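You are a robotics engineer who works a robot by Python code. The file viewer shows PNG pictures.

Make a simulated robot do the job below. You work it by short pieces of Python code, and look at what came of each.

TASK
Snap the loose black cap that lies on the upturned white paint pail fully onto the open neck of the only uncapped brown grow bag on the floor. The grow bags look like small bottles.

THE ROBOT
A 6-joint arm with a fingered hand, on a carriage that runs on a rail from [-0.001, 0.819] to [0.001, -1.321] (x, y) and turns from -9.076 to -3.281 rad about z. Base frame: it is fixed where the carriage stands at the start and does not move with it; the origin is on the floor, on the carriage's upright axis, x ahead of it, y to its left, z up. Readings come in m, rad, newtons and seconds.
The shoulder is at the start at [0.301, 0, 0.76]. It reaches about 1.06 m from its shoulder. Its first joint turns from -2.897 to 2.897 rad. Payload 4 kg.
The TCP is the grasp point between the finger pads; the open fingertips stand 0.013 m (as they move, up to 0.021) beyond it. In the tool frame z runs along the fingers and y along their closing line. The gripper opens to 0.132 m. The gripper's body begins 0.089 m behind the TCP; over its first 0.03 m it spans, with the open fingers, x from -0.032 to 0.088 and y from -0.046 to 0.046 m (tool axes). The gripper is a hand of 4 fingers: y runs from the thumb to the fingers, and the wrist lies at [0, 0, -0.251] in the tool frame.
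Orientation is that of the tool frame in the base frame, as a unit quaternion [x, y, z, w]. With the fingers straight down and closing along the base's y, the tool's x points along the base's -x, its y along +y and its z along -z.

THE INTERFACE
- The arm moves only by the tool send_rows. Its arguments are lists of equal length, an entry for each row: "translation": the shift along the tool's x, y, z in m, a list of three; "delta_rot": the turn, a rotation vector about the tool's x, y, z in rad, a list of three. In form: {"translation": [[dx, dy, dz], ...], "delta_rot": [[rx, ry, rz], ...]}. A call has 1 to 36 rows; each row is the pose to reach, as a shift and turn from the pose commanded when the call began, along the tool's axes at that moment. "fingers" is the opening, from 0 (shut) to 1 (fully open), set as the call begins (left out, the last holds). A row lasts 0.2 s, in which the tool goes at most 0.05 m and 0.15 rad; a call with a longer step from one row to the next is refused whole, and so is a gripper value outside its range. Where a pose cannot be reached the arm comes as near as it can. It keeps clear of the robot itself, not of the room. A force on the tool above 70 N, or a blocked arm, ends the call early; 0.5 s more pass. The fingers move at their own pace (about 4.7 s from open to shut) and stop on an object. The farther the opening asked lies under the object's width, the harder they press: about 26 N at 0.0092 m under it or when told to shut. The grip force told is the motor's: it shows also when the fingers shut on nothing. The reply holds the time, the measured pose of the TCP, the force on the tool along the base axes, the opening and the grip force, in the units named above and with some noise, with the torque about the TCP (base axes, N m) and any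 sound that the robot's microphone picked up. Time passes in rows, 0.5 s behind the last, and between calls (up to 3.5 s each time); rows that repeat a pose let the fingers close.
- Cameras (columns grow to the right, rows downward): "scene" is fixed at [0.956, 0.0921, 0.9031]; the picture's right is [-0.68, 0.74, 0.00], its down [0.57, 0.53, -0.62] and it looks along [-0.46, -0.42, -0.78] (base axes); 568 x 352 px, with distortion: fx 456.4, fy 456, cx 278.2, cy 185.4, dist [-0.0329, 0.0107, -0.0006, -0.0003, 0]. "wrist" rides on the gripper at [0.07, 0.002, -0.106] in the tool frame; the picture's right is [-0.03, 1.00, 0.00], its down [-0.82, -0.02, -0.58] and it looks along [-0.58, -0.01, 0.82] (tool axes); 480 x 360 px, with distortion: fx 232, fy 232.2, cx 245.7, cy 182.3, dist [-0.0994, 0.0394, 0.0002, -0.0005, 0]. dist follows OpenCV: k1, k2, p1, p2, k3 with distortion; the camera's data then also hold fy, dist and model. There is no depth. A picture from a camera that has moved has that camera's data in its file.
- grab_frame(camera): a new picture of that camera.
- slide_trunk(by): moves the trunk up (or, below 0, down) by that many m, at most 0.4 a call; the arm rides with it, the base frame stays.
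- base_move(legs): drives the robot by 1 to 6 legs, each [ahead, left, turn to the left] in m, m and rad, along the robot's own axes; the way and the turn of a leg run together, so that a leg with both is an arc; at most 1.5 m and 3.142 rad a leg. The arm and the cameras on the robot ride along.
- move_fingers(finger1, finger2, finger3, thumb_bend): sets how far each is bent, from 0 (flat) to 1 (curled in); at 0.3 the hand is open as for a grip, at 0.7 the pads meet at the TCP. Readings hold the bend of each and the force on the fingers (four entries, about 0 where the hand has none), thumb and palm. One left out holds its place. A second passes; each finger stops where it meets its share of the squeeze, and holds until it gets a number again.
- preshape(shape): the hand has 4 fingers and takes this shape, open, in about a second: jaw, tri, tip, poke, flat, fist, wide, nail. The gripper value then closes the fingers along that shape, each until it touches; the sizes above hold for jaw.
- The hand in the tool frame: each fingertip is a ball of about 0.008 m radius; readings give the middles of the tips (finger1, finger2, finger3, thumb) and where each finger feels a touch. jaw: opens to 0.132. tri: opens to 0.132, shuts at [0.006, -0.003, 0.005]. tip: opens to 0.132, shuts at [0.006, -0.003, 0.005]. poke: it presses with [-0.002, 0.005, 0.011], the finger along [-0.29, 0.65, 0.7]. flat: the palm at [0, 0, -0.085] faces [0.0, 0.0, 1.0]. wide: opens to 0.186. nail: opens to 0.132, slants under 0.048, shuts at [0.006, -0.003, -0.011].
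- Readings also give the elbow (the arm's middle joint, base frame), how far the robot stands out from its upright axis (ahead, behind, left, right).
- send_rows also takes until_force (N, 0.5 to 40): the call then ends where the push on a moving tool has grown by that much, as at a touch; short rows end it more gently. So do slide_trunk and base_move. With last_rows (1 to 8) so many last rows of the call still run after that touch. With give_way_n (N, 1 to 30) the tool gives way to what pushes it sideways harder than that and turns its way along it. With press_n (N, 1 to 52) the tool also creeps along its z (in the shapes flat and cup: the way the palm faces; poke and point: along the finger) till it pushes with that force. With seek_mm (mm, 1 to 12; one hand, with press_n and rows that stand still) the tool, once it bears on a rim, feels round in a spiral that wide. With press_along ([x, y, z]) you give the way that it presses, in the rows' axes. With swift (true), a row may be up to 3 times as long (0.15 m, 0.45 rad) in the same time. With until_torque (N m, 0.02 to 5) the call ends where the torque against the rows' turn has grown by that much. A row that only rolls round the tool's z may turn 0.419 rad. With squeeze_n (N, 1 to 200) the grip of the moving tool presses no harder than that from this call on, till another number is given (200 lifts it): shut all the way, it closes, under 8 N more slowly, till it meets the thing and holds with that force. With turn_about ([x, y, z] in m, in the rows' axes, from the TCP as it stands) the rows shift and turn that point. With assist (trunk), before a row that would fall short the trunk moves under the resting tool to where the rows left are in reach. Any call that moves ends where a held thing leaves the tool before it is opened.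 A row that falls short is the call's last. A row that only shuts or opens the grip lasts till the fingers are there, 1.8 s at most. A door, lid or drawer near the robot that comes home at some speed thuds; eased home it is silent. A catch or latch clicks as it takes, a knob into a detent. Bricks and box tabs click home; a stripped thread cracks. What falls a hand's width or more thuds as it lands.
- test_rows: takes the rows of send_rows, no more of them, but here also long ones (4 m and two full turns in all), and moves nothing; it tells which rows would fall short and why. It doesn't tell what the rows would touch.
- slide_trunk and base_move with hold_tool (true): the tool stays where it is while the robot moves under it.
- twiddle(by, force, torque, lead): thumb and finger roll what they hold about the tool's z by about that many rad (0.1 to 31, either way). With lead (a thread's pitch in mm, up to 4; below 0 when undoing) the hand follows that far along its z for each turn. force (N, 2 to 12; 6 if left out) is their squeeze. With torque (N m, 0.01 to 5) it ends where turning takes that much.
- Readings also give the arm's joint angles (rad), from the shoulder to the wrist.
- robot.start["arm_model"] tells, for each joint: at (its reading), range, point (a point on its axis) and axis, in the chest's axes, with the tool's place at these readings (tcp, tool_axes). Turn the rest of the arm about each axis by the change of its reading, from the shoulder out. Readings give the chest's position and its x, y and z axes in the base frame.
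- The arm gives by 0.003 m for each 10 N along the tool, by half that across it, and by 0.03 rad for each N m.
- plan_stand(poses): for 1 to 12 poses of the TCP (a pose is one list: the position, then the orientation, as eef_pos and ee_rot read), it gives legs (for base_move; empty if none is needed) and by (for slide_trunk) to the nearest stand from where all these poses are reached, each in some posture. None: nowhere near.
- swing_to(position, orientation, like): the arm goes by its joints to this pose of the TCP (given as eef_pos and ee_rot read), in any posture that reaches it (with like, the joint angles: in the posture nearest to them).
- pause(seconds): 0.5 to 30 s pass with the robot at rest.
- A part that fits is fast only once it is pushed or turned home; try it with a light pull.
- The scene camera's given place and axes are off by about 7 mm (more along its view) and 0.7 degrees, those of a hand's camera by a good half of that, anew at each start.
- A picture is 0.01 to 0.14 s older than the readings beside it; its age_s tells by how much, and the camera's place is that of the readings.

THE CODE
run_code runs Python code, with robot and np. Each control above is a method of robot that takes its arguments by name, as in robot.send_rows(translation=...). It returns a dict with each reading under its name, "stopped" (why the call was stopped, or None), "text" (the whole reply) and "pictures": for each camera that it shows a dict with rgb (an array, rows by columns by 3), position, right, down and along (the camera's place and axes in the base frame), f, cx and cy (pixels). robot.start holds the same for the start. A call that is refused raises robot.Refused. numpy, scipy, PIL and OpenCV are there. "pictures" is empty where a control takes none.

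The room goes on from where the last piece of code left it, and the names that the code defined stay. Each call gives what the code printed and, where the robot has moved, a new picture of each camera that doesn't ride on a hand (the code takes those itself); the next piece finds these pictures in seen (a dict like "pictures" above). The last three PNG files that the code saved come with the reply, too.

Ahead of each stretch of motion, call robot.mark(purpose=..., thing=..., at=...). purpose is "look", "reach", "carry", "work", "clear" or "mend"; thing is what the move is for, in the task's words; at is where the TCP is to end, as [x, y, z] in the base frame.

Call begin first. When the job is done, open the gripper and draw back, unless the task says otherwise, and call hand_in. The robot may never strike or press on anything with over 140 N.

Request:
begin()

```text
The code runs in /workdir/runs/start0.
time: 0.0
eef_pos: [0.575, -0.5402, 0.3209]
ee_rot: [0.0, 1.0, 0.0, 0.0]
contact_force: [0.1, -0.4, -0.1]
torque: [-0.01, -0.01, 0.03]
opening: 0.1318
finger_force: 0.0
shape: jaw
bend: [0.3, 0.3, 0.3, 0.3]
finger forces: [0.0, 0.0, 0.0, 0.1, 0.0, 0.0]
fingertips: [[0.0179, 0.0735, 0.005], [-0.0179, 0.074, 0.0052], [-0.0181, -0.0733, 0.005], [0.0184, -0.0734, 0.0047]]
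joint angles: [1.101, 1.161, 0.0, 1.524, 0.0, 0.457, -2.672]
elbow: [0.484, -0.3595, 0.891]
trunk travel left (down, up): [-0.075, 0.553]
robot x, y, heading: [0.001, -0.0027, 0.001]
stands out: [0.633, 0.3, 1.049, 1.551]
chest position: [0.3009, 0.0004, 0.7595]
chest axes: [[1.0, 0.0, 0.0], [0.0, 1.0, 0.0], [0.0, 0.0, 1.0]]
at 0 s; pictures: scene
```

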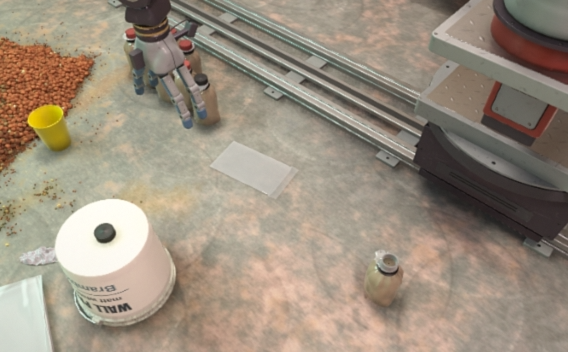

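```python
from PIL import Image
import json
print({k:v for k,v in robot.start.items() if k not in('pictures','text')})
s=robot.grab_frame(camera='scene'); w=robot.grab_frame(camera='wrist')
print(s['text']); 
S=s['pictures']['scene']; W=w['pictures']['wrist']
print({k:v for k,v in S.items() if k!='rgb'}); print({k:v for k,v in W.items() if k!='rgb'})
Image.fromarray(S['rgb']).resize((568*3,352*3),Image.BICUBIC).save('s.png')
Image.fromarray(W['rgb']).resize((480*2,360*2),Image.BICUBIC).save('w.png')
```

```text
{'stopped': None, 'time': 0.0, 'eef_pos': [0.575, -0.5402, 0.3209], 'ee_rot': [0.0, 1.0, 0.0, 0.0], 'contact_force': [0.1, -0.4, -0.1], 'torque': [-0.01, -0.01, 0.03], 'opening': 0.1318, 'finger_force': 0.0, 'shape': 'jaw', 'bend': [0.3, 0.3, 0.3, 0.3], 'finger forces': [0.0, 0.0, 0.0, 0.1, 0.0, 0.0], 'fingertips': [[0.0179, 0.0735, 0.005], [-0.0179, 0.074, 0.0052], [-0.0181, -0.0733, 0.005], [0.0184, -0.0734, 0.0047]], 'joint angles': [1.101, 1.161, 0.0, 1.524, 0.0, 0.457, -2.672], 'elbow': [0.484, -0.3595, 0.891], 'trunk travel left (down, up)': [-0.075, 0.553], 'robot x, y, heading': [0.001, -0.0027, 0.001], 'stands out': [0.633, 0.3, 1.049, 1.551], 'chest position': [0.3009, 0.0004, 0.7595], 'chest axes': [[1.0, 0.0, 0.0], [0.0, 1.0, 0.0], [0.0, 0.0, 1.0]], 'arm_model': {'at': [1.10095, 1.16029, 0.0, 1.5235, -0.00017, 0.4578, -2.67158], 'range': [[-2.86234, 2.86234], [-1.46608, 2.05949], [0.0, 0.0], [0.03491, 2.56563], [-2.86234, 2.86234], [-2.00713, 2.00713], [-3.00197, 3.00197]], 'point': [[0.0, 0.0, -0.1625], [0.0, 0.0, 0.0], [0.0528, -0.104, 0.0508], [0.1832, -0.3609, 0.1325], [0.2236, -0.4404, 0.0423], [0.2747, -0.5411, -0.1871], [0.2747, -0.5411, -0.2571]], 'axis': [[0.0, 0.0, -1.0], [0.8917, 0.4527, 0.0], [0.0, 0.0, 0.0], [0.8917, 0.4527, 0.0], [0.2001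, -0.3941, -0.897], [0.8916, 0.4529, -0.0001], [-0.0001, 0.0, -1.0]], 'slides': [False, False, False, False, False, False, False], 'tcp': [0.2747, -0.5411, -0.4384], 'tool_axes': [[-1.0, 0.0, 0.0001], [0.0, 1.0, 0.0], [-0.0001, 0.0, -1.0]]}}
taken
{'position': array([0.956 , 0.0921, 0.9031]), 'right': array([-0.6776,  0.7354,  0.    ]), 'down': array([ 0.5747,  0.5295, -0.624 ]), 'along': array([-0.4589, -0.4228, -0.7814]), 'f': 456.4, 'cx': 278.2, 'cy': 185.4, 'fy': 456.0, 'dist': array([-0.0329,  0.0107, -0.0006, -0.0003,  0.    ]), 'model': 'radial', 'age_s': 0.132}
{'position': array([ 0.5043, -0.5403,  0.4283]), 'right': array([2.460e-02, 9.997e-01, 6.000e-04]), 'down': array([ 0.8156, -0.0204,  0.5782]), 'along': array([ 0.578 , -0.0137, -0.8159]), 'f': 232.0, 'cx': 245.7, 'cy': 182.3, 'fy': 232.2, 'dist': array([-0.0994,  0.0394,  0.0002, -0.0005,  0.    ]), 'model': 'radial', 'age_s': 0.115}
at 0 s; pictures: s.png, w.png
```

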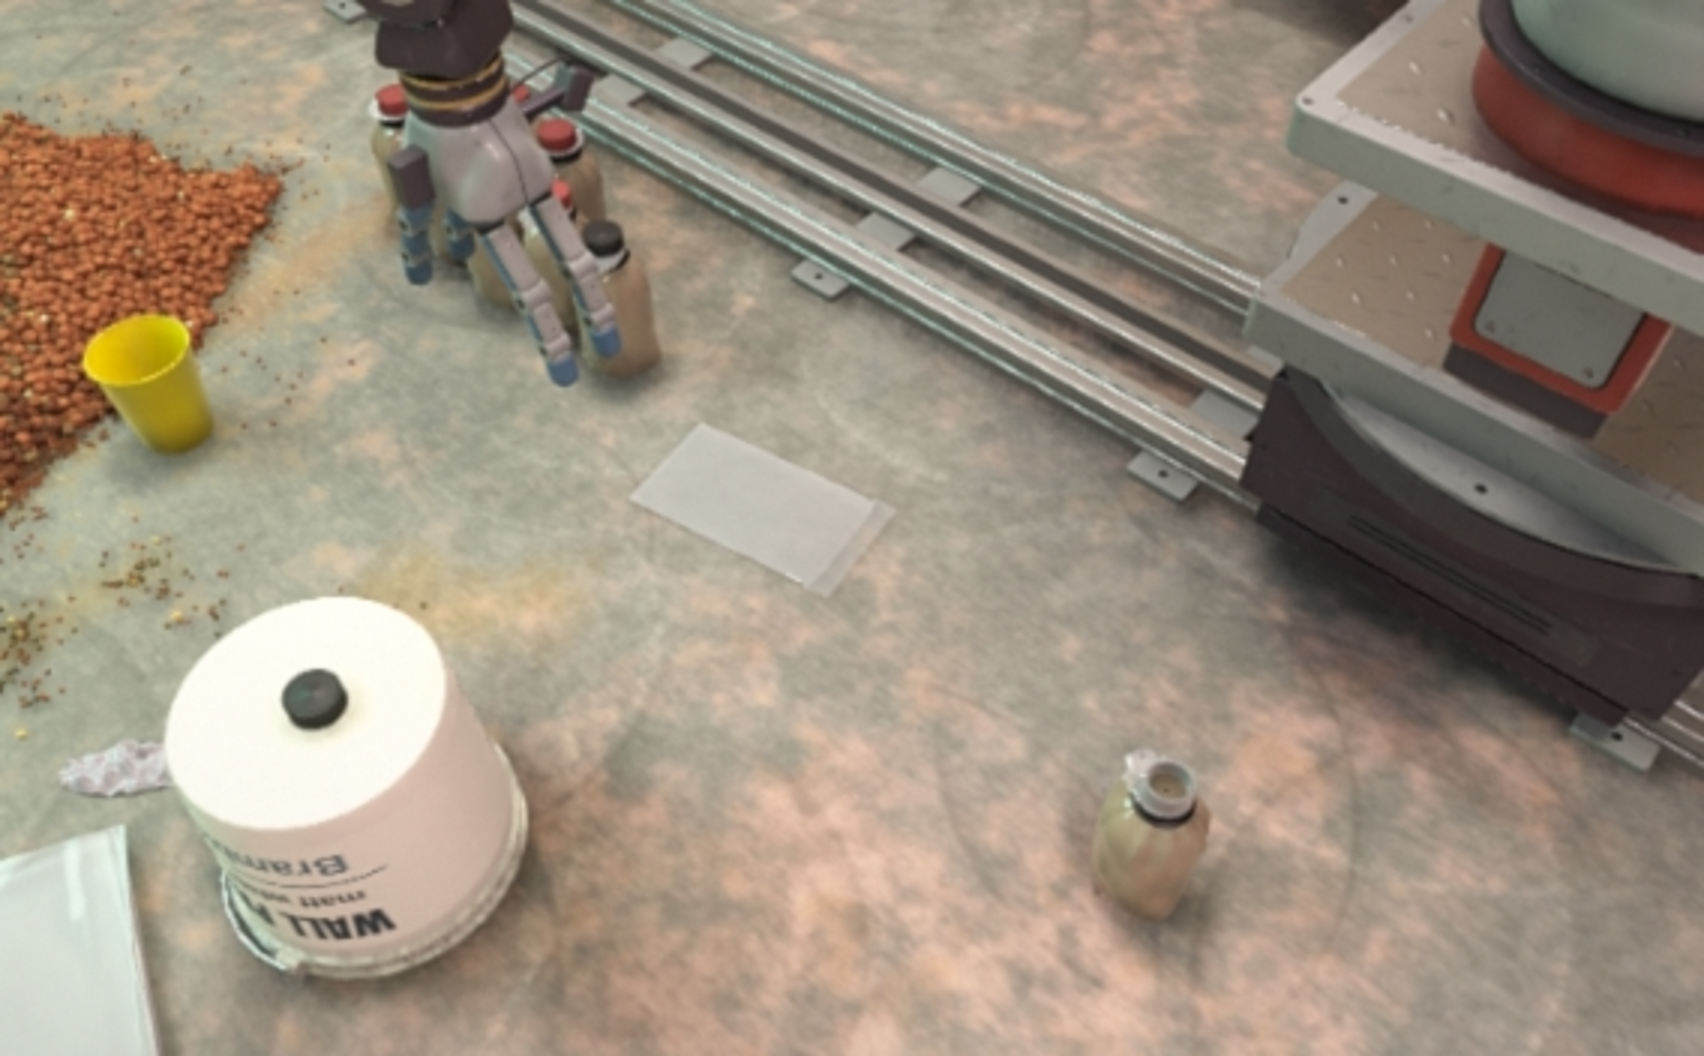

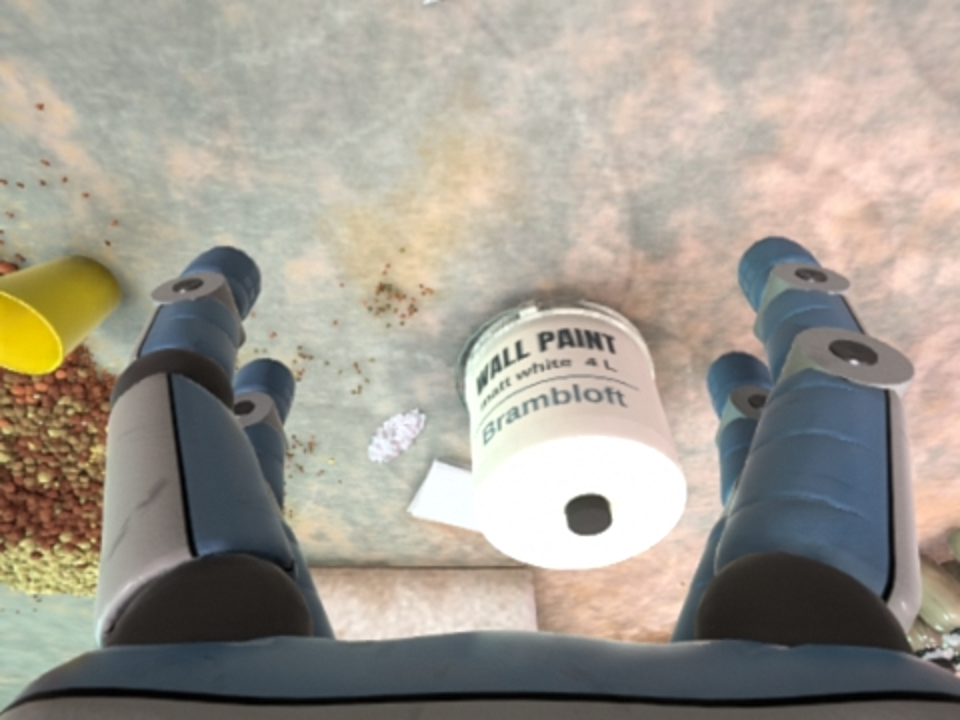

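```python
import cv2
from scipy.spatial.transform import Rotation as Rot
def Kd(P): return np.array([[P['f'],0,P['cx']],[0,P['fy'],P['cy']],[0,0,1.]]), np.array(P['dist'],float)
def Rc(P): return np.array([P['right'],P['down'],P['along']],float)
def ray(P,u,v):
    K,d=Kd(P); n=cv2.undistortPoints(np.array([[[u,v]]],float),K,d)[0,0]
    r=Rc(P).T@np.array([n[0],n[1],1]); return np.array(P['position'],float), r/np.linalg.norm(r)
def proj(P,X):
    X=np.atleast_2d(np.array(X,float)); c=(X-P['position'])@Rc(P).T
    K,d=Kd(P); return cv2.projectPoints(c,np.zeros(3),np.zeros(3),K,d)[0][:,0]
def onz(P,u,v,z):
    o,r=ray(P,u,v); return o+r*(z-o[2])/r[2]
def tri(*rs):
    A=np.zeros((3,3));b=np.zeros(3)
    for o,r in rs:
        M=np.eye(3)-np.outer(r,r);A+=M;b+=M@o
    X=np.linalg.solve(A,b); return X,[np.linalg.norm(np.cross(X-o,r)) for o,r in rs]
def crop(P,u,v,h,name,sc=12,img=None):
    im=Image.fromarray(P['rgb'] if img is None else img).crop((u-h,v-h,u+h,v+h)).resize((2*h*sc,2*h*sc),Image.BICUBIC); im.save(name); 
def avg(cam,n=8):
    ps=[robot.grab_frame(camera=cam)['pictures'][cam] for i in range(n)]
    P=dict(ps[-1]); P['rgb']=np.mean([p['rgb'].astype(float) for p in ps],0).round().astype(np.uint8); return P
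S0=avg('scene');W0=avg('wrist')
crop(S0,105,233,20,'a.png',20);crop(S0,385,277,36,'b.png',14);crop(W0,294,257,20,'c.png',20)
print(tri(ray(S0,104.5,232.5),ray(W0,294,257)))
print(onz(S0,381,294,0))
```

```text
(array([ 0.83724857, -0.46388526,  0.18085128]), [np.float64(0.001915210547189979), np.float64(0.001915210547189771)])
[ 0.49534163 -0.03392246  0.        ]
at 0 s; pictures: a.png, b.png, c.png
```

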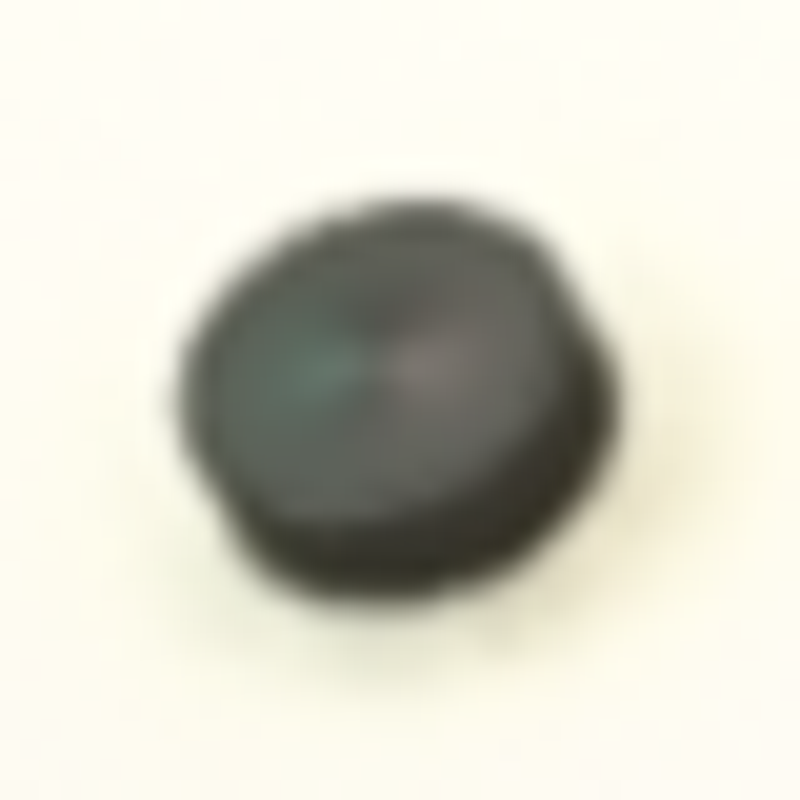

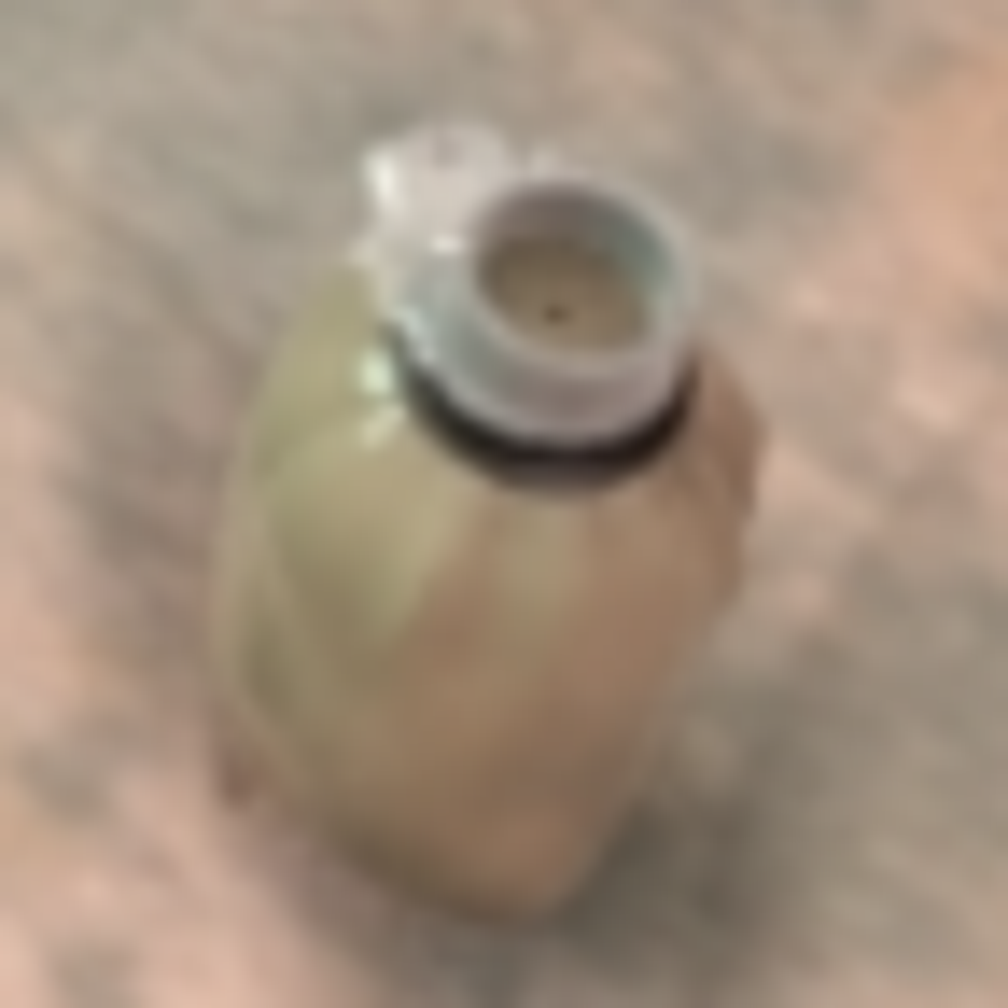

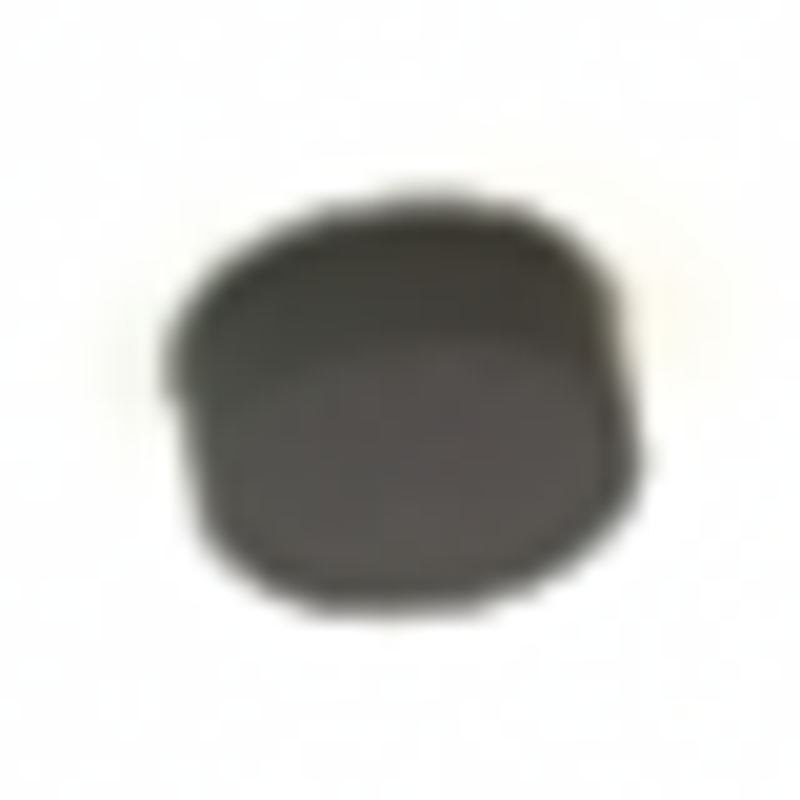

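```python
from scipy.optimize import least_squares
from scipy.spatial import ConvexHull
from scipy import ndimage as ndi
def edgepts(P,u,v,rmax,n=72,rmin=2):
    g=P['rgb'].astype(float).mean(2); out=[]
    for a in np.linspace(0,2*np.pi,n,endpoint=False):
        t=np.arange(rmin,rmax,0.05); val=ndi.map_coordinates(g,[v+t*np.sin(a),u+t*np.cos(a)],order=1)
        th=(val.min()+val.max())/2+10; i=np.argmax(val>th); out.append([u+t[i]*np.cos(a),v+t[i]*np.sin(a)])
    return np.array(out)
def circ(c,r,n=90):
    a=np.linspace(0,2*np.pi,n,endpoint=False); return np.c_[c[0]+r*np.cos(a),c[1]+r*np.sin(a),np.full(n,c[2])]
def sil(P,pts,x,y,z,r,h,r2=None):
    q=proj(P,np.r_[circ([x,y,z],r),circ([x,y,z+h],r if r2 is None else r2)]); H=ConvexHull(q)
    return (pts@H.equations[:,:2].T+H.equations[:,2]).max(1)
eS=edgepts(S0,104.5,232.5,16); eW0=edgepts(W0,293.7,256.7,17)
f=least_squares(lambda p:np.r_[sil(S0,eS+p[5:7],*p[:5]),sil(W0,eW0,*p[:5]),p[5:7]*0.3],[.837,-.464,.172,.019,.016,0,0],x_scale=[1e-3]*5+[1,1])
print(f.x,np.std(f.fun))
for z in (.1,.12,.13,.14,.15,.16,.18): print(z,onz(S0,390,259.5,z))
r=robot.plan_stand(poses=[[.837,-.464,.185,0,1,0,0],[.837,-.464,.26,0,1,0,0],[.495,-.034,.14,0,1,0,0],[.495,-.034,.26,0,1,0,0]]); print(r)
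def rel(p,p0=np.array([0.575,-0.5402,0.3209])): return (Rot.from_quat([0,1,0,0]).inv().apply(np.array(p)-p0)).tolist()
T=[rel(p) for p in ([.837,-.464,.26],[.837,-.464,.18],[.837,-.464,.26],[.495,-.034,.26],[.495,-.034,.13])]
print(robot.test_rows(translation=T,delta_rot=[[0,0,0]]*5)['text'])
```

```text
[ 0.83179955 -0.46708149  0.17926953  0.0187445   0.01459817 -0.44941056
 -5.02154471] 0.19648927449455728
0.1 [ 0.47248368 -0.04951535  0.1       ]
0.12 [ 0.48452493 -0.04598864  0.12      ]
0.13 [ 0.49054555 -0.04422528  0.13      ]
0.14 [ 0.49656618 -0.04246192  0.14      ]
0.15 [ 0.5025868  -0.04069856  0.15      ]
0.16 [ 0.50860742 -0.0389352   0.16      ]
0.18 [ 0.52064867 -0.03540848  0.18      ]
{'stopped': None, 'text': 'legs: [[0.0002, -0.2992, 0.0]]\nby: 0.0', 'legs': [[0.0002, -0.2992, 0.0]], 'by': 0.0, 'pictures': {}}
every row is in reach
fingertips at the last pose, as now bent (base frame): [[0.477, 0.039, 0.125], [0.513, 0.039, 0.125], [0.513, -0.109, 0.125], [0.477, -0.109, 0.125]]
at 0 s; pictures: scene
```

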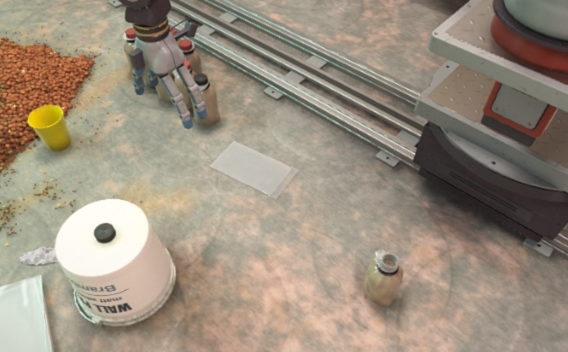

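```python
Rt=Rot.from_quat([0,1,0,0]); cmd=np.array([0.5755,-0.5405,0.321])
def rows_to(d,step=0.035,nmin=3):
    d=np.array(d,float); n=max(nmin,int(np.ceil(1.5*np.linalg.norm(d)/step)))
    t=np.arange(1,n+1)/n; s=3*t**2-2*t**3
    return s[:,None]*d
def send(offs,**k):
    global cmd,last
    offs=np.array(offs,float)
    r=robot.send_rows(translation=Rt.inv().apply(offs).tolist(),delta_rot=[[0,0,0]]*len(offs),**k)
    cmd=cmd+offs[-1]; last=r; print(r['text']); print('stopped',r['stopped'],'cmd',cmd); return r
def go(p,step=0.035,nmin=3,**k): return send(rows_to(np.array(p)-cmd,step,nmin),**k)
robot.mark(purpose='reach',thing='loose black cap',at=[.834,-.466,.19])
go([.834,-.466,.245],fingers=0.55)
W1=avg('wrist'); S1=avg('scene'); r1=last
Image.fromarray(W1['rgb']).resize((960,720),Image.BICUBIC).save('w.png')
```

```text
time: 2.8
eef_pos: [0.8334, -0.4655, 0.2456]
ee_rot: [0.0, 1.0, 0.0, -0.001]
contact_force: [-0.1, -0.5, -1.0]
torque: [0.02, 0.02, 0.01]
opening: 0.0737
finger_force: 0.1
shape: jaw
bend: [0.48, 0.48, 0.48, 0.49]
finger forces: [0.1, 0.1, 0.0, 0.1, 0.0, 0.0]
fingertips: [[0.0185, 0.0442, 0.0054], [-0.0181, 0.0438, 0.0052], [-0.0183, -0.0446, 0.0049], [0.0177, -0.0454, 0.0057]]
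joint angles: [0.717, 1.503, 0.0, 0.904, -0.002, 0.737, -2.288]
elbow: [0.6197, -0.2815, 0.7497]
joints allow a turn about the tool's z of: [5.236, -0.698]
trunk travel left (down, up): [-0.075, 0.553]
robot x, y, heading: [0.001, -0.0027, 0.001]
stands out: [0.897, 0.3, 1.049, 1.551]
chest position: [0.3009, 0.0004, 0.7595]
chest axes: [[1.0, 0.0, 0.0], [0.0, 1.0, 0.0], [0.0, 0.0, 1.0]]
stopped None cmd [ 0.834 -0.466  0.245]
at 3 s; pictures: scene, w.png
```

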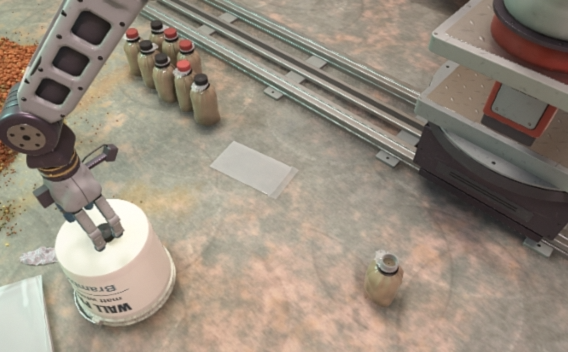

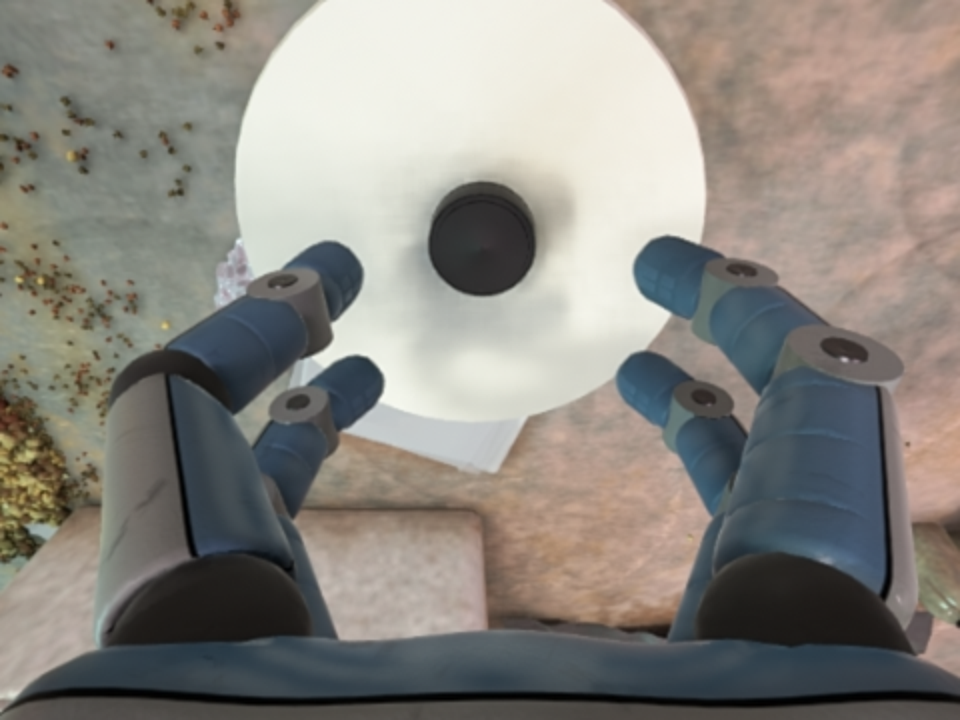

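```python
eW1=edgepts(W1,241,119,36,rmin=18)
f=least_squares(lambda p:np.r_[sil(W1,eW1,*p[:5]),sil(W0,eW0+[p[5],0],*p[:5])],[.837,-.464,.172,.019,.016,0],x_scale=[1e-3]*5+[1])
print(f.x,np.std(f.fun))
from PIL import ImageDraw
def overlay(P,curves,box,sc,name,cols=('red','lime','yellow','cyan','magenta')):
    im=Image.fromarray(P['rgb']).crop(box).resize(((box[2]-box[0])*sc,(box[3]-box[1])*sc),Image.BICUBIC); d=ImageDraw.Draw(im)
    for i,c in enumerate(curves):
        for u,v in c:
            x=(u+.5-box[0])*sc;y=(v+.5-box[1])*sc; d.ellipse((x-1,y-1,x+1,y+1),fill=cols[i%len(cols)])
    im.save(name)
def ball(P,X,r=.008,n=40):
    a=X-P['position'];D=np.linalg.norm(a);a=a/D;e1=np.cross(a,[0,1,0]);e1/=np.linalg.norm(e1);e2=np.cross(a,e1);t=np.linspace(0,6.283,n)
    rr=r/np.sqrt(1-(r/D)**2)
    return proj(P,X+rr*(np.outer(np.cos(t),e1)+np.outer(np.sin(t),e2)))
def tipsw(r): return np.array(r['eef_pos'])+Rot.from_quat(r['ee_rot']).apply(r['fingertips'])
overlay(W1,[ball(W1,t) for t in tipsw(r1)]+[eW1],(130,80,370,230),6,'a.png')
overlay(W0,[ball(W0,t) for t in tipsw(robot.start)],(70,100,430,230),4,'b.png')
print(W1['position'],W1['along'])
```

```text
[ 0.82110405 -0.46702297  0.18804795  0.0188865   0.01322736  1.51616339] 0.20331700349149281
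[ 0.7636 -0.4621  0.3533] [ 0.5762 -0.0154 -0.8171]
at 3 s; pictures: a.png, b.png
```

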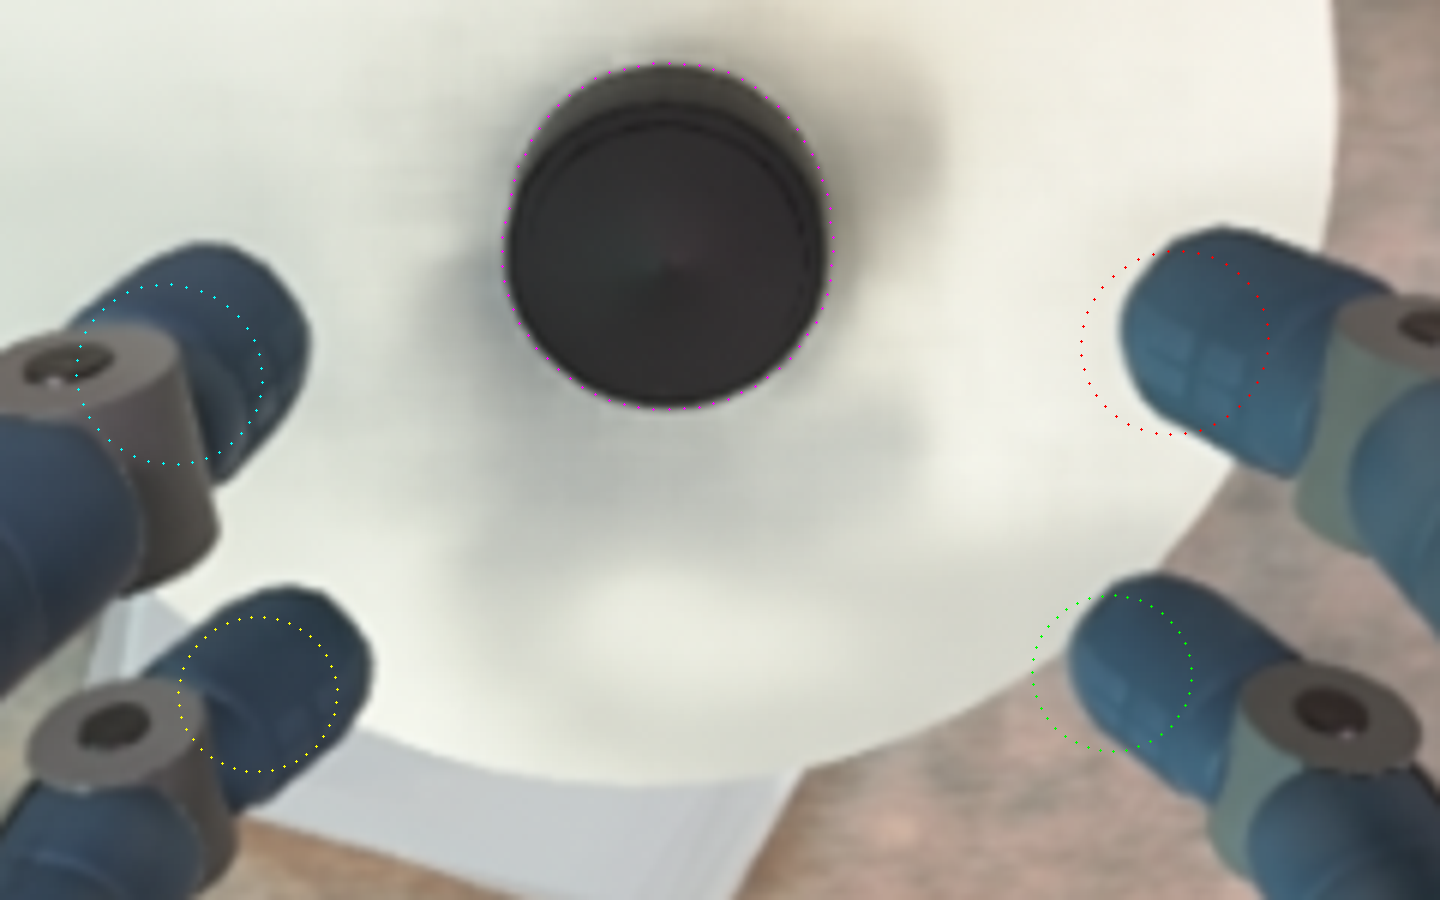

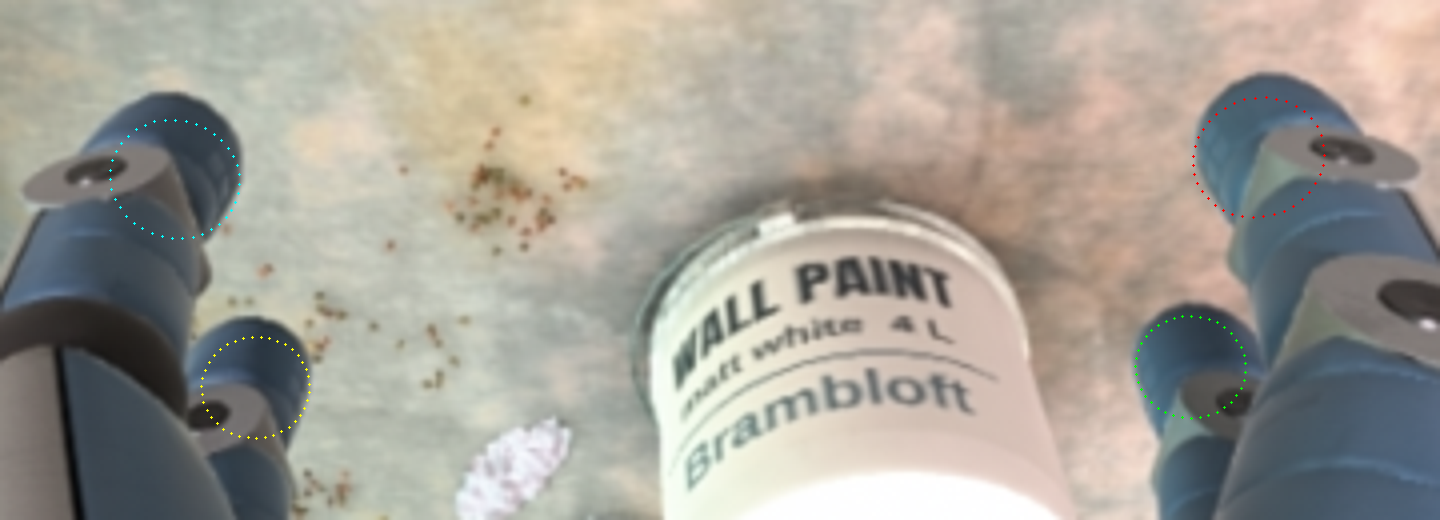

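```python
for i in range(6):
    g=robot.grab_frame(camera='wrist'); p=g['pictures']['wrist']; print(p['position'],p['right'],p['along'],list(g.keys()))
for P,r in((W0,robot.start),(W1,r1)):
    R=Rot.from_quat(r['ee_rot']); print(R.inv().apply(P['position']-r['eef_pos']),R.inv().apply(Rc(P)).round(4).tolist())
```

```text
[ 0.7636 -0.4621  0.3533] [ 2.640e-02  9.997e-01 -2.000e-04] [ 0.5762 -0.0154 -0.8171] ['stopped', 'text', 'taken', 'pictures']
[ 0.7636 -0.4621  0.3533] [ 2.640e-02  9.997e-01 -2.000e-04] [ 0.5762 -0.0154 -0.8171] ['stopped', 'text', 'taken', 'pictures']
[ 0.7636 -0.4621  0.3533] [ 2.640e-02  9.997e-01 -2.000e-04] [ 0.5762 -0.0154 -0.8171] ['stopped', 'text', 'taken', 'pictures']
[ 0.7636 -0.4621  0.3533] [ 2.640e-02  9.997e-01 -2.000e-04] [ 0.5762 -0.0154 -0.8171] ['stopped', 'text', 'taken', 'pictures']
[ 0.7636 -0.4621  0.3533] [ 2.640e-02  9.997e-01 -2.000e-04] [ 0.5762 -0.0154 -0.8171] ['stopped', 'text', 'taken', 'pictures']
[ 0.7636 -0.4621  0.3533] [ 2.640e-02  9.997e-01 -2.000e-04] [ 0.5762 -0.0154 -0.8171] ['stopped', 'text', 'taken', 'pictures']
[ 7.070e-02 -1.000e-04 -1.074e-01] [[-0.0246, 0.9997, -0.0006], [-0.8156, -0.0204, -0.5782], [-0.578, -0.0137, 0.8159]]
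[ 0.07001526  0.0034     -0.10756018] [[-0.0264, 0.9997, 0.0001], [-0.8157, -0.0215, -0.578], [-0.5778, -0.0154, 0.8159]]
at 3 s; pictures: none, as the robot has not moved
```

```python
M0=np.array([[-0.0255,0.9997,-0.0002],[-0.8156,-0.021,-0.5781],[-0.5779,-0.0145,0.8159]]); M0=Rot.from_matrix(M0).as_matrix()
t0=np.array([.0702,.0018,-.1068])
def wcam(P,r,m=np.zeros(6)):
    R=Rot.from_quat(r['ee_rot']); Q=dict(P); Q['position']=np.array(r['eef_pos'])+R.apply(t0+m[:3])
    A=R.apply(Rot.from_rotvec(m[3:]).apply(M0)); Q['right'],Q['down'],Q['along']=A; return Q
def scam(P,m=np.zeros(6)):
    Q=dict(P); Q['position']=S0['position']+m[:3]; Q['right'],Q['down'],Q['along']=Rot.from_rotvec(m[3:]).apply(Rot.from_matrix(Rc(S0)).as_matrix()); return Q
r0=robot.start
res=0.002; xs=np.arange(.3,1.2,res); ys=np.arange(-1.1,.2,res)
def ortho(P,z=0):
    X,Y=np.meshgrid(xs,ys,indexing='ij'); pts=np.c_[X.ravel(),Y.ravel(),np.full(X.size,z)]
    uv=proj(P,pts).astype(np.float32); c=(pts-P['position'])@Rc(P).T; uv[(c[:,2]<0.01)|(np.hypot(c[:,0],c[:,1])>1.6*c[:,2])]=-10
    uv=uv.reshape(*X.shape,2); return cv2.remap(P['rgb'],uv[...,0],uv[...,1],cv2.INTER_CUBIC)
oS,o0,o1=ortho(S0),ortho(wcam(W0,r0)),ortho(wcam(W1,r1))
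Image.fromarray(np.vstack([np.hstack([oS,o0]),np.hstack([o1,o1*0])])).save('a.png')
```

```text
at 3 s; pictures: a.png
```

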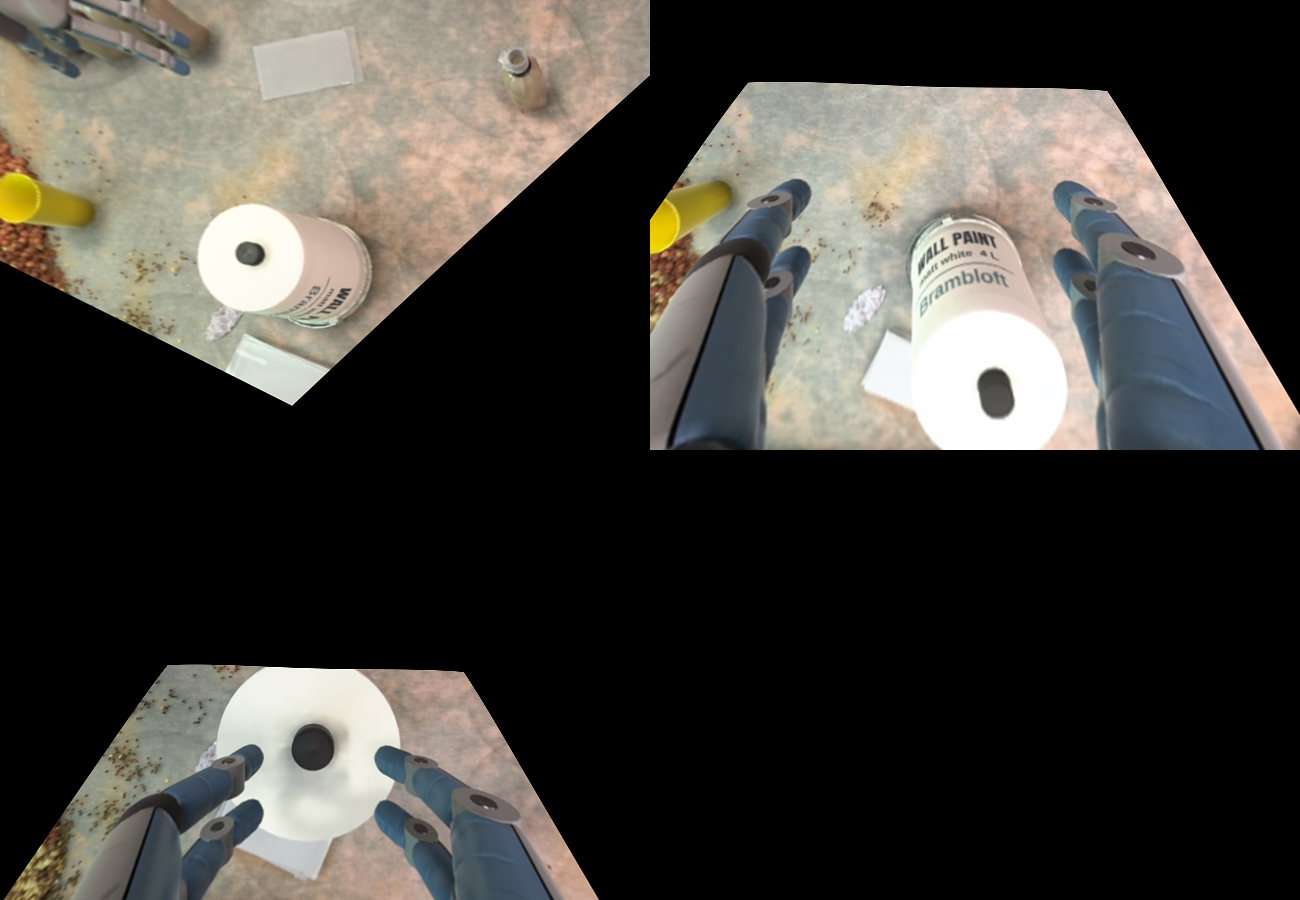

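```python
def hp(o):
    g=o.astype(np.float32); return cv2.GaussianBlur(g,(0,0),1.0)-cv2.GaussianBlur(g,(0,0),6)
def match(Pa,Pb,h=16,sr=10,th=0.6,st=16):
    oa,ob=ortho(Pa),ortho(Pb);a,b=hp(oa),hp(ob);out=[]
    va=cv2.erode((oa.sum(2)>0).astype(np.uint8),np.ones((13,13)));vb=cv2.erode((ob.sum(2)>0).astype(np.uint8),np.ones((13,13)))
    for i in range(h+sr,len(xs)-h-sr,st):
        for j in range(h+sr,len(ys)-h-sr,st):
            if not(va[i-h:i+h+1,j-h:j+h+1].all() and vb[i-h:i+h+1,j-h:j+h+1].all()):continue
            c=cv2.matchTemplate(b[i-h-sr:i+h+sr+1,j-h-sr:j+h+sr+1],a[i-h:i+h+1,j-h:j+h+1],cv2.TM_CCOEFF_NORMED)
            k,l=np.unravel_index(c.argmax(),c.shape)
            if c[k,l]<th or k in(0,2*sr) or l in(0,2*sr):continue
            dk=.5*(c[k-1,l]-c[k+1,l])/(c[k-1,l]-2*c[k,l]+c[k+1,l]);dl=.5*(c[k,l-1]-c[k,l+1])/(c[k,l-1]-2*c[k,l]+c[k,l+1])
            A=np.array([xs[i],ys[j],0]);B=A+res*np.array([k+dk-sr,l+dl-sr,0])
            out.append(np.r_[proj(Pa,A)[0],proj(Pb,B)[0],A[:2],(B-A)[:2],c[k,l]])
    return np.array(out).reshape(-1,9)
np.set_printoptions(suppress=True,precision=4,linewidth=150)
mS0=match(S0,wcam(W0,r0));mS1=match(S0,wcam(W1,r1));m01=match(wcam(W0,r0),wcam(W1,r1))
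for m in(mS0,mS1,m01):print(len(m),np.median(m[:,6:8],0),np.std(m[:,6:8],0))
def onzv(P,uv,z):
    K,d=Kd(P);n=cv2.undistortPointsIter(np.array(uv,float).reshape(-1,1,2),K,d,None,None,(3,30,1e-9))[:,0] if hasattr(cv2,'undistortPointsIter') else cv2.undistortPoints(np.array(uv,float).reshape(-1,1,2),K,d)[:,0]
    r=np.c_[n,np.ones(len(n))]@Rc(P);o=P['position'];return o+r*((z-o[2])/r[:,2])[:,None]
def mres(Pa,Pb,m): return (proj(Pb,onzv(Pa,m[:,:2],0))-m[:,2:4]).ravel()
# fingertip centres (picture), read from the outlines
tip1=np.array([[1221,328],[1156,658],[287,669],[209,343]])/6+[130,80]-.5
tip0=np.array([[1267,139],[1196,359],[250,372],[170,158]])/4+[70,100]-.5
def F(p):
    mw,ms,c=p[:6],p[6:12],p[12:17]
    A,B,Sx=wcam(W0,r0,mw),wcam(W1,r1,mw),scam(S0,ms)
    return np.r_[mres(Sx,A,mS0),mres(Sx,B,mS1),mres(A,B,m01),sil(Sx,eS,*c),sil(A,eW0,*c),sil(B,eW1,*c),
      (proj(A,tipsw(r0))-tip0).ravel()*.7,(proj(B,tipsw(r1))-tip1).ravel()*.7,mw[:3]/.003,mw[3:]/.006,ms[:3]/.007,ms[3:]/.01]
f=least_squares(F,np.r_[np.zeros(12),.822,-.467,.187,.0188,.014],x_scale=1e-3,loss='soft_l1')
print(f.x[:6],f.x[6:12],f.x[12:],np.median(abs(f.fun)),f.fun[-28:]); print(np.sqrt(np.diag(np.linalg.inv(f.jac.T@f.jac))))
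mw,ms,cap=f.x[:6],f.x[6:12],f.x[12:]
for z in (.13,.14,.15,.16): print(z,onz(scam(S0,ms),390,259.5,z))
print(onz(scam(S0,ms),381,294,0))
```

```text
28 [-0.0174 -0.0107] [0.0059 0.0051]
2 [-0.016  -0.0027] [0.0027 0.0142]
15 [0.0023 0.0008] [0.0059 0.0052]
[-0.0022 -0.0012 -0.0006  0.0083 -0.0021 -0.0013] [-0.0158 -0.024   0.0098  0.0089 -0.0049 -0.0046] [ 0.8233 -0.4709  0.1887  0.0188  0.013 ] 0.18707437910283886 [-0.0573  0.1653  0.1381 -0.8505  0.7835 -0.4009  0.6149 -0.0664 -0.3467 -0.6431 -0.9006 -0.0453  0.1033  0.5211 -0.4795  0.627  -0.7204 -0.3835
 -0.2153  1.3807 -0.3562 -0.2083 -2.2634 -3.4237  1.3958  0.8885 -0.4883 -0.4645]
[0.0004 0.0005 0.0006 0.0029 0.0018 0.0012 0.0058 0.007  0.0049 0.0076 0.0058 0.0048 0.0005 0.0004 0.0008 0.0002 0.0006]
0.13 [ 0.4741 -0.0602  0.13  ]
0.14 [ 0.4801 -0.0586  0.14  ]
0.15 [ 0.486  -0.0569  0.15  ]
0.16 [ 0.492  -0.0553  0.16  ]
[ 0.4801 -0.0486  0.    ]
at 3 s; pictures: none, as the robot has not moved
```

```python
robot.mark(purpose='reach',thing='loose black cap',at=[.8233,-.471,.2025])
d=np.array([.8236,-.4712,.2020])-cmd
n=10;t=np.arange(1,n+1)/n; sz=1-(1-t)**1.6; sx=np.clip(t*2,0,1); sx=3*sx**2-2*sx**3
r2=send(np.c_[sx*d[0],sx*d[1],sz*d[2]],fingers=0.34,until_force=3)
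W2=avg('wrist')
B=wcam(W2,r2,mw)
overlay(B,[proj(B,circ(cap[:3],cap[3])),proj(B,circ(cap[:3]+[0,0,cap[4]],cap[3]))]+[np.vstack([ball(B,t) for t in tipsw(r2)])],(130,80,370,250),5,'a.png')
```

```text
time: 5.6
eef_pos: [0.8229, -0.4693, 0.203]
ee_rot: [0.0, 1.0, 0.0, 0.0]
contact_force: [-0.1, -0.3, -0.4]
torque: [0.02, 0.01, 0.0]
opening: 0.0446
finger_force: 0.0
shape: jaw
bend: [0.56, 0.56, 0.56, 0.57]
finger forces: [0.2, 0.3, 0.3, 0.0, 0.1, 0.0]
fingertips: [[0.0183, 0.0314, 0.0048], [-0.0175, 0.0312, 0.0054], [-0.0185, -0.0315, 0.0046], [0.0189, -0.031, 0.0059]]
joint angles: [0.733, 1.597, 0.0, 0.812, 0.0, 0.733, -2.306]
elbow: [0.616, -0.2841, 0.7071]
joints allow a turn about the tool's z of: [5.236, -0.698]
trunk travel left (down, up): [-0.075, 0.553]
robot x, y, heading: [0.001, -0.0027, 0.001]
stands out: [0.888, 0.3, 1.049, 1.551]
chest position: [0.3009, 0.0004, 0.7595]
chest axes: [[1.0, 0.0, 0.0], [0.0, 1.0, 0.0], [0.0, 0.0, 1.0]]
stopped in row 10: the force on the tool changed by as much as was asked; the commanded pose now lies on the row's line, as far along as the tool got
stopped stopped in row 10: the force on the tool changed by as much as was asked; the commanded pose now lies on the row's line, as far along as the tool got cmd [ 0.8236 -0.4712  0.202 ]
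at 6 s; pictures: scene, a.png
```

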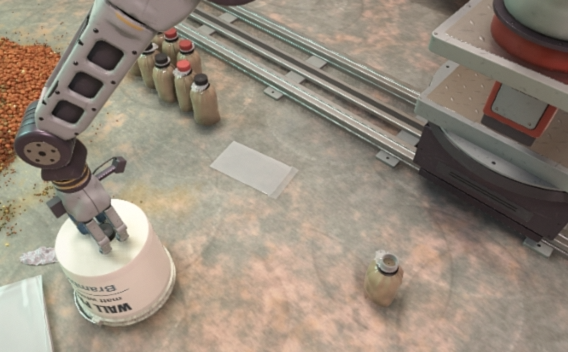

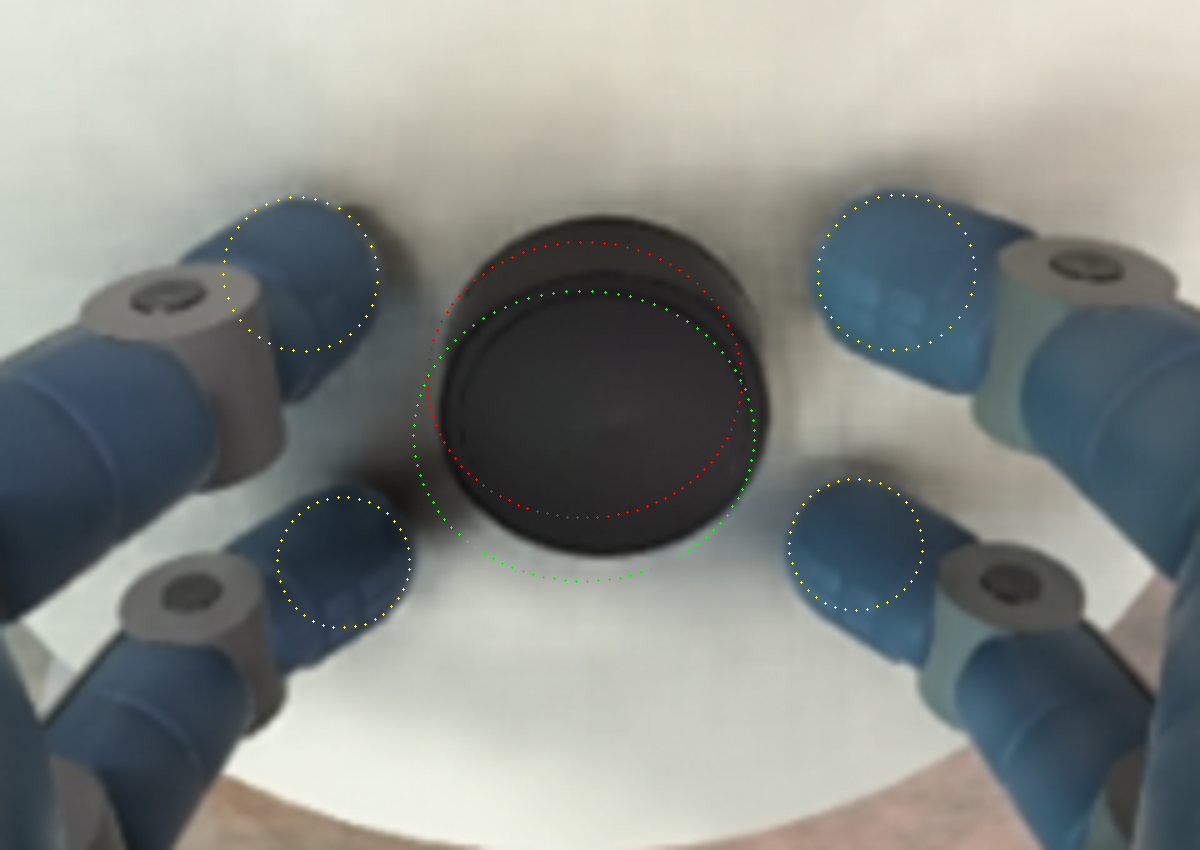

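```python
def edgeg(P,u,v,rmin,rmax,n=72):
    g=P['rgb'].astype(float).mean(2); out=[]
    for a in np.linspace(0,2*np.pi,n,endpoint=False):
        t=np.arange(rmin,rmax,0.05); val=ndi.map_coordinates(g,[v+t*np.sin(a),u+t*np.cos(a)],order=3)
        i=np.argmax(ndi.gaussian_filter1d(val,12,order=1)); out.append([u+t[i]*np.cos(a),v+t[i]*np.sin(a)])
    return np.array(out)
eS=edgeg(S0,104.5,232.5,5,16); eW0=edgeg(W0,293.7,256.7,5,17);eW1=edgeg(W1,241,119,18,36);eW2=edgeg(W2,250.5,157,28,39)
print(W2['position']-Rt.apply(t0),W1['position']-Rt.apply(t0),W0['position']-Rt.apply(t0))
def best(P,r,c): return dict(r,eef_pos=(np.array(r['eef_pos'])+P['position']-Rt.apply(t0)+2*np.array(c))/4,ee_rot=[0,1,0,0])
b0,b1,b2=best(W0,r0,[.5755,-.5405,.321]),best(W1,r1,[.834,-.466,.245]),best(W2,r2,[.8236,-.4712,.2028])
tip2=np.array([[893,273],[856,547],[347,556],[302,277]])/5+[130,80]-.5
def F(p):
    mw,ms,c=p[:6],p[6:12],p[12:17];o=p[17:26].reshape(3,3);bias=p[26]
    A,B,C=[wcam(P,dict(b,eef_pos=b['eef_pos']+oo),mw) for P,b,oo in zip((W0,W1,W2),(b0,b1,b2),o)];Sx=scam(S0,ms)
    return np.r_[mres(Sx,A,mS0),mres(Sx,B,mS1),mres(A,B,m01),sil(Sx,eS,*c)-bias,sil(A,eW0,*c)-bias,sil(B,eW1,*c)-bias,sil(C,eW2,*c)-bias,
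      (proj(A,tipsw(b0)+o[0])-tip0).ravel()*.7,(proj(B,tipsw(b1)+o[1])-tip1).ravel()*.7,(proj(C,tipsw(b2)+o[2])-tip2).ravel()*.7,o.ravel()/.001,mw[:3]/.003,mw[3:]/.006,ms[:3]/.007,ms[3:]/.01]
f=least_squares(F,np.r_[mw,ms,cap,np.zeros(10)],x_scale=np.r_[np.full(26,1e-3),.3],loss='soft_l1')
print(f.x[:6],f.x[6:12],f.x[12:17],f.x[17:],np.median(abs(f.fun))); print(np.sqrt(np.diag(np.linalg.inv(f.jac.T@f.jac))))
S2=avg('scene');crop(S2,108,235,30,'a.png',16)
```

```text
[ 0.8229 -0.4714  0.2047] [ 0.8338 -0.4639  0.2465] [ 0.5745 -0.5421  0.3215]
[-0.0029 -0.0014 -0.0011  0.0073  0.0047 -0.0033] [-0.0151 -0.0277  0.0088  0.0122 -0.0024 -0.0063] [ 0.8217 -0.4707  0.1876  0.0189  0.0146] [ 0.001   0.0005 -0.     -0.0017  0.0002 -0.0001  0.0003 -0.0005  0.0015 -0.5568] 0.1690800524756937
[0.0006 0.0006 0.0006 0.0034 0.0038 0.0033 0.0061 0.0075 0.0052 0.008  0.006  0.0056 0.0011 0.0007 0.001  0.0003 0.0007 0.0012 0.0009 0.0009 0.0009
 0.0007 0.0008 0.0009 0.0007 0.001  0.2107]
at 6 s; pictures: a.png
```

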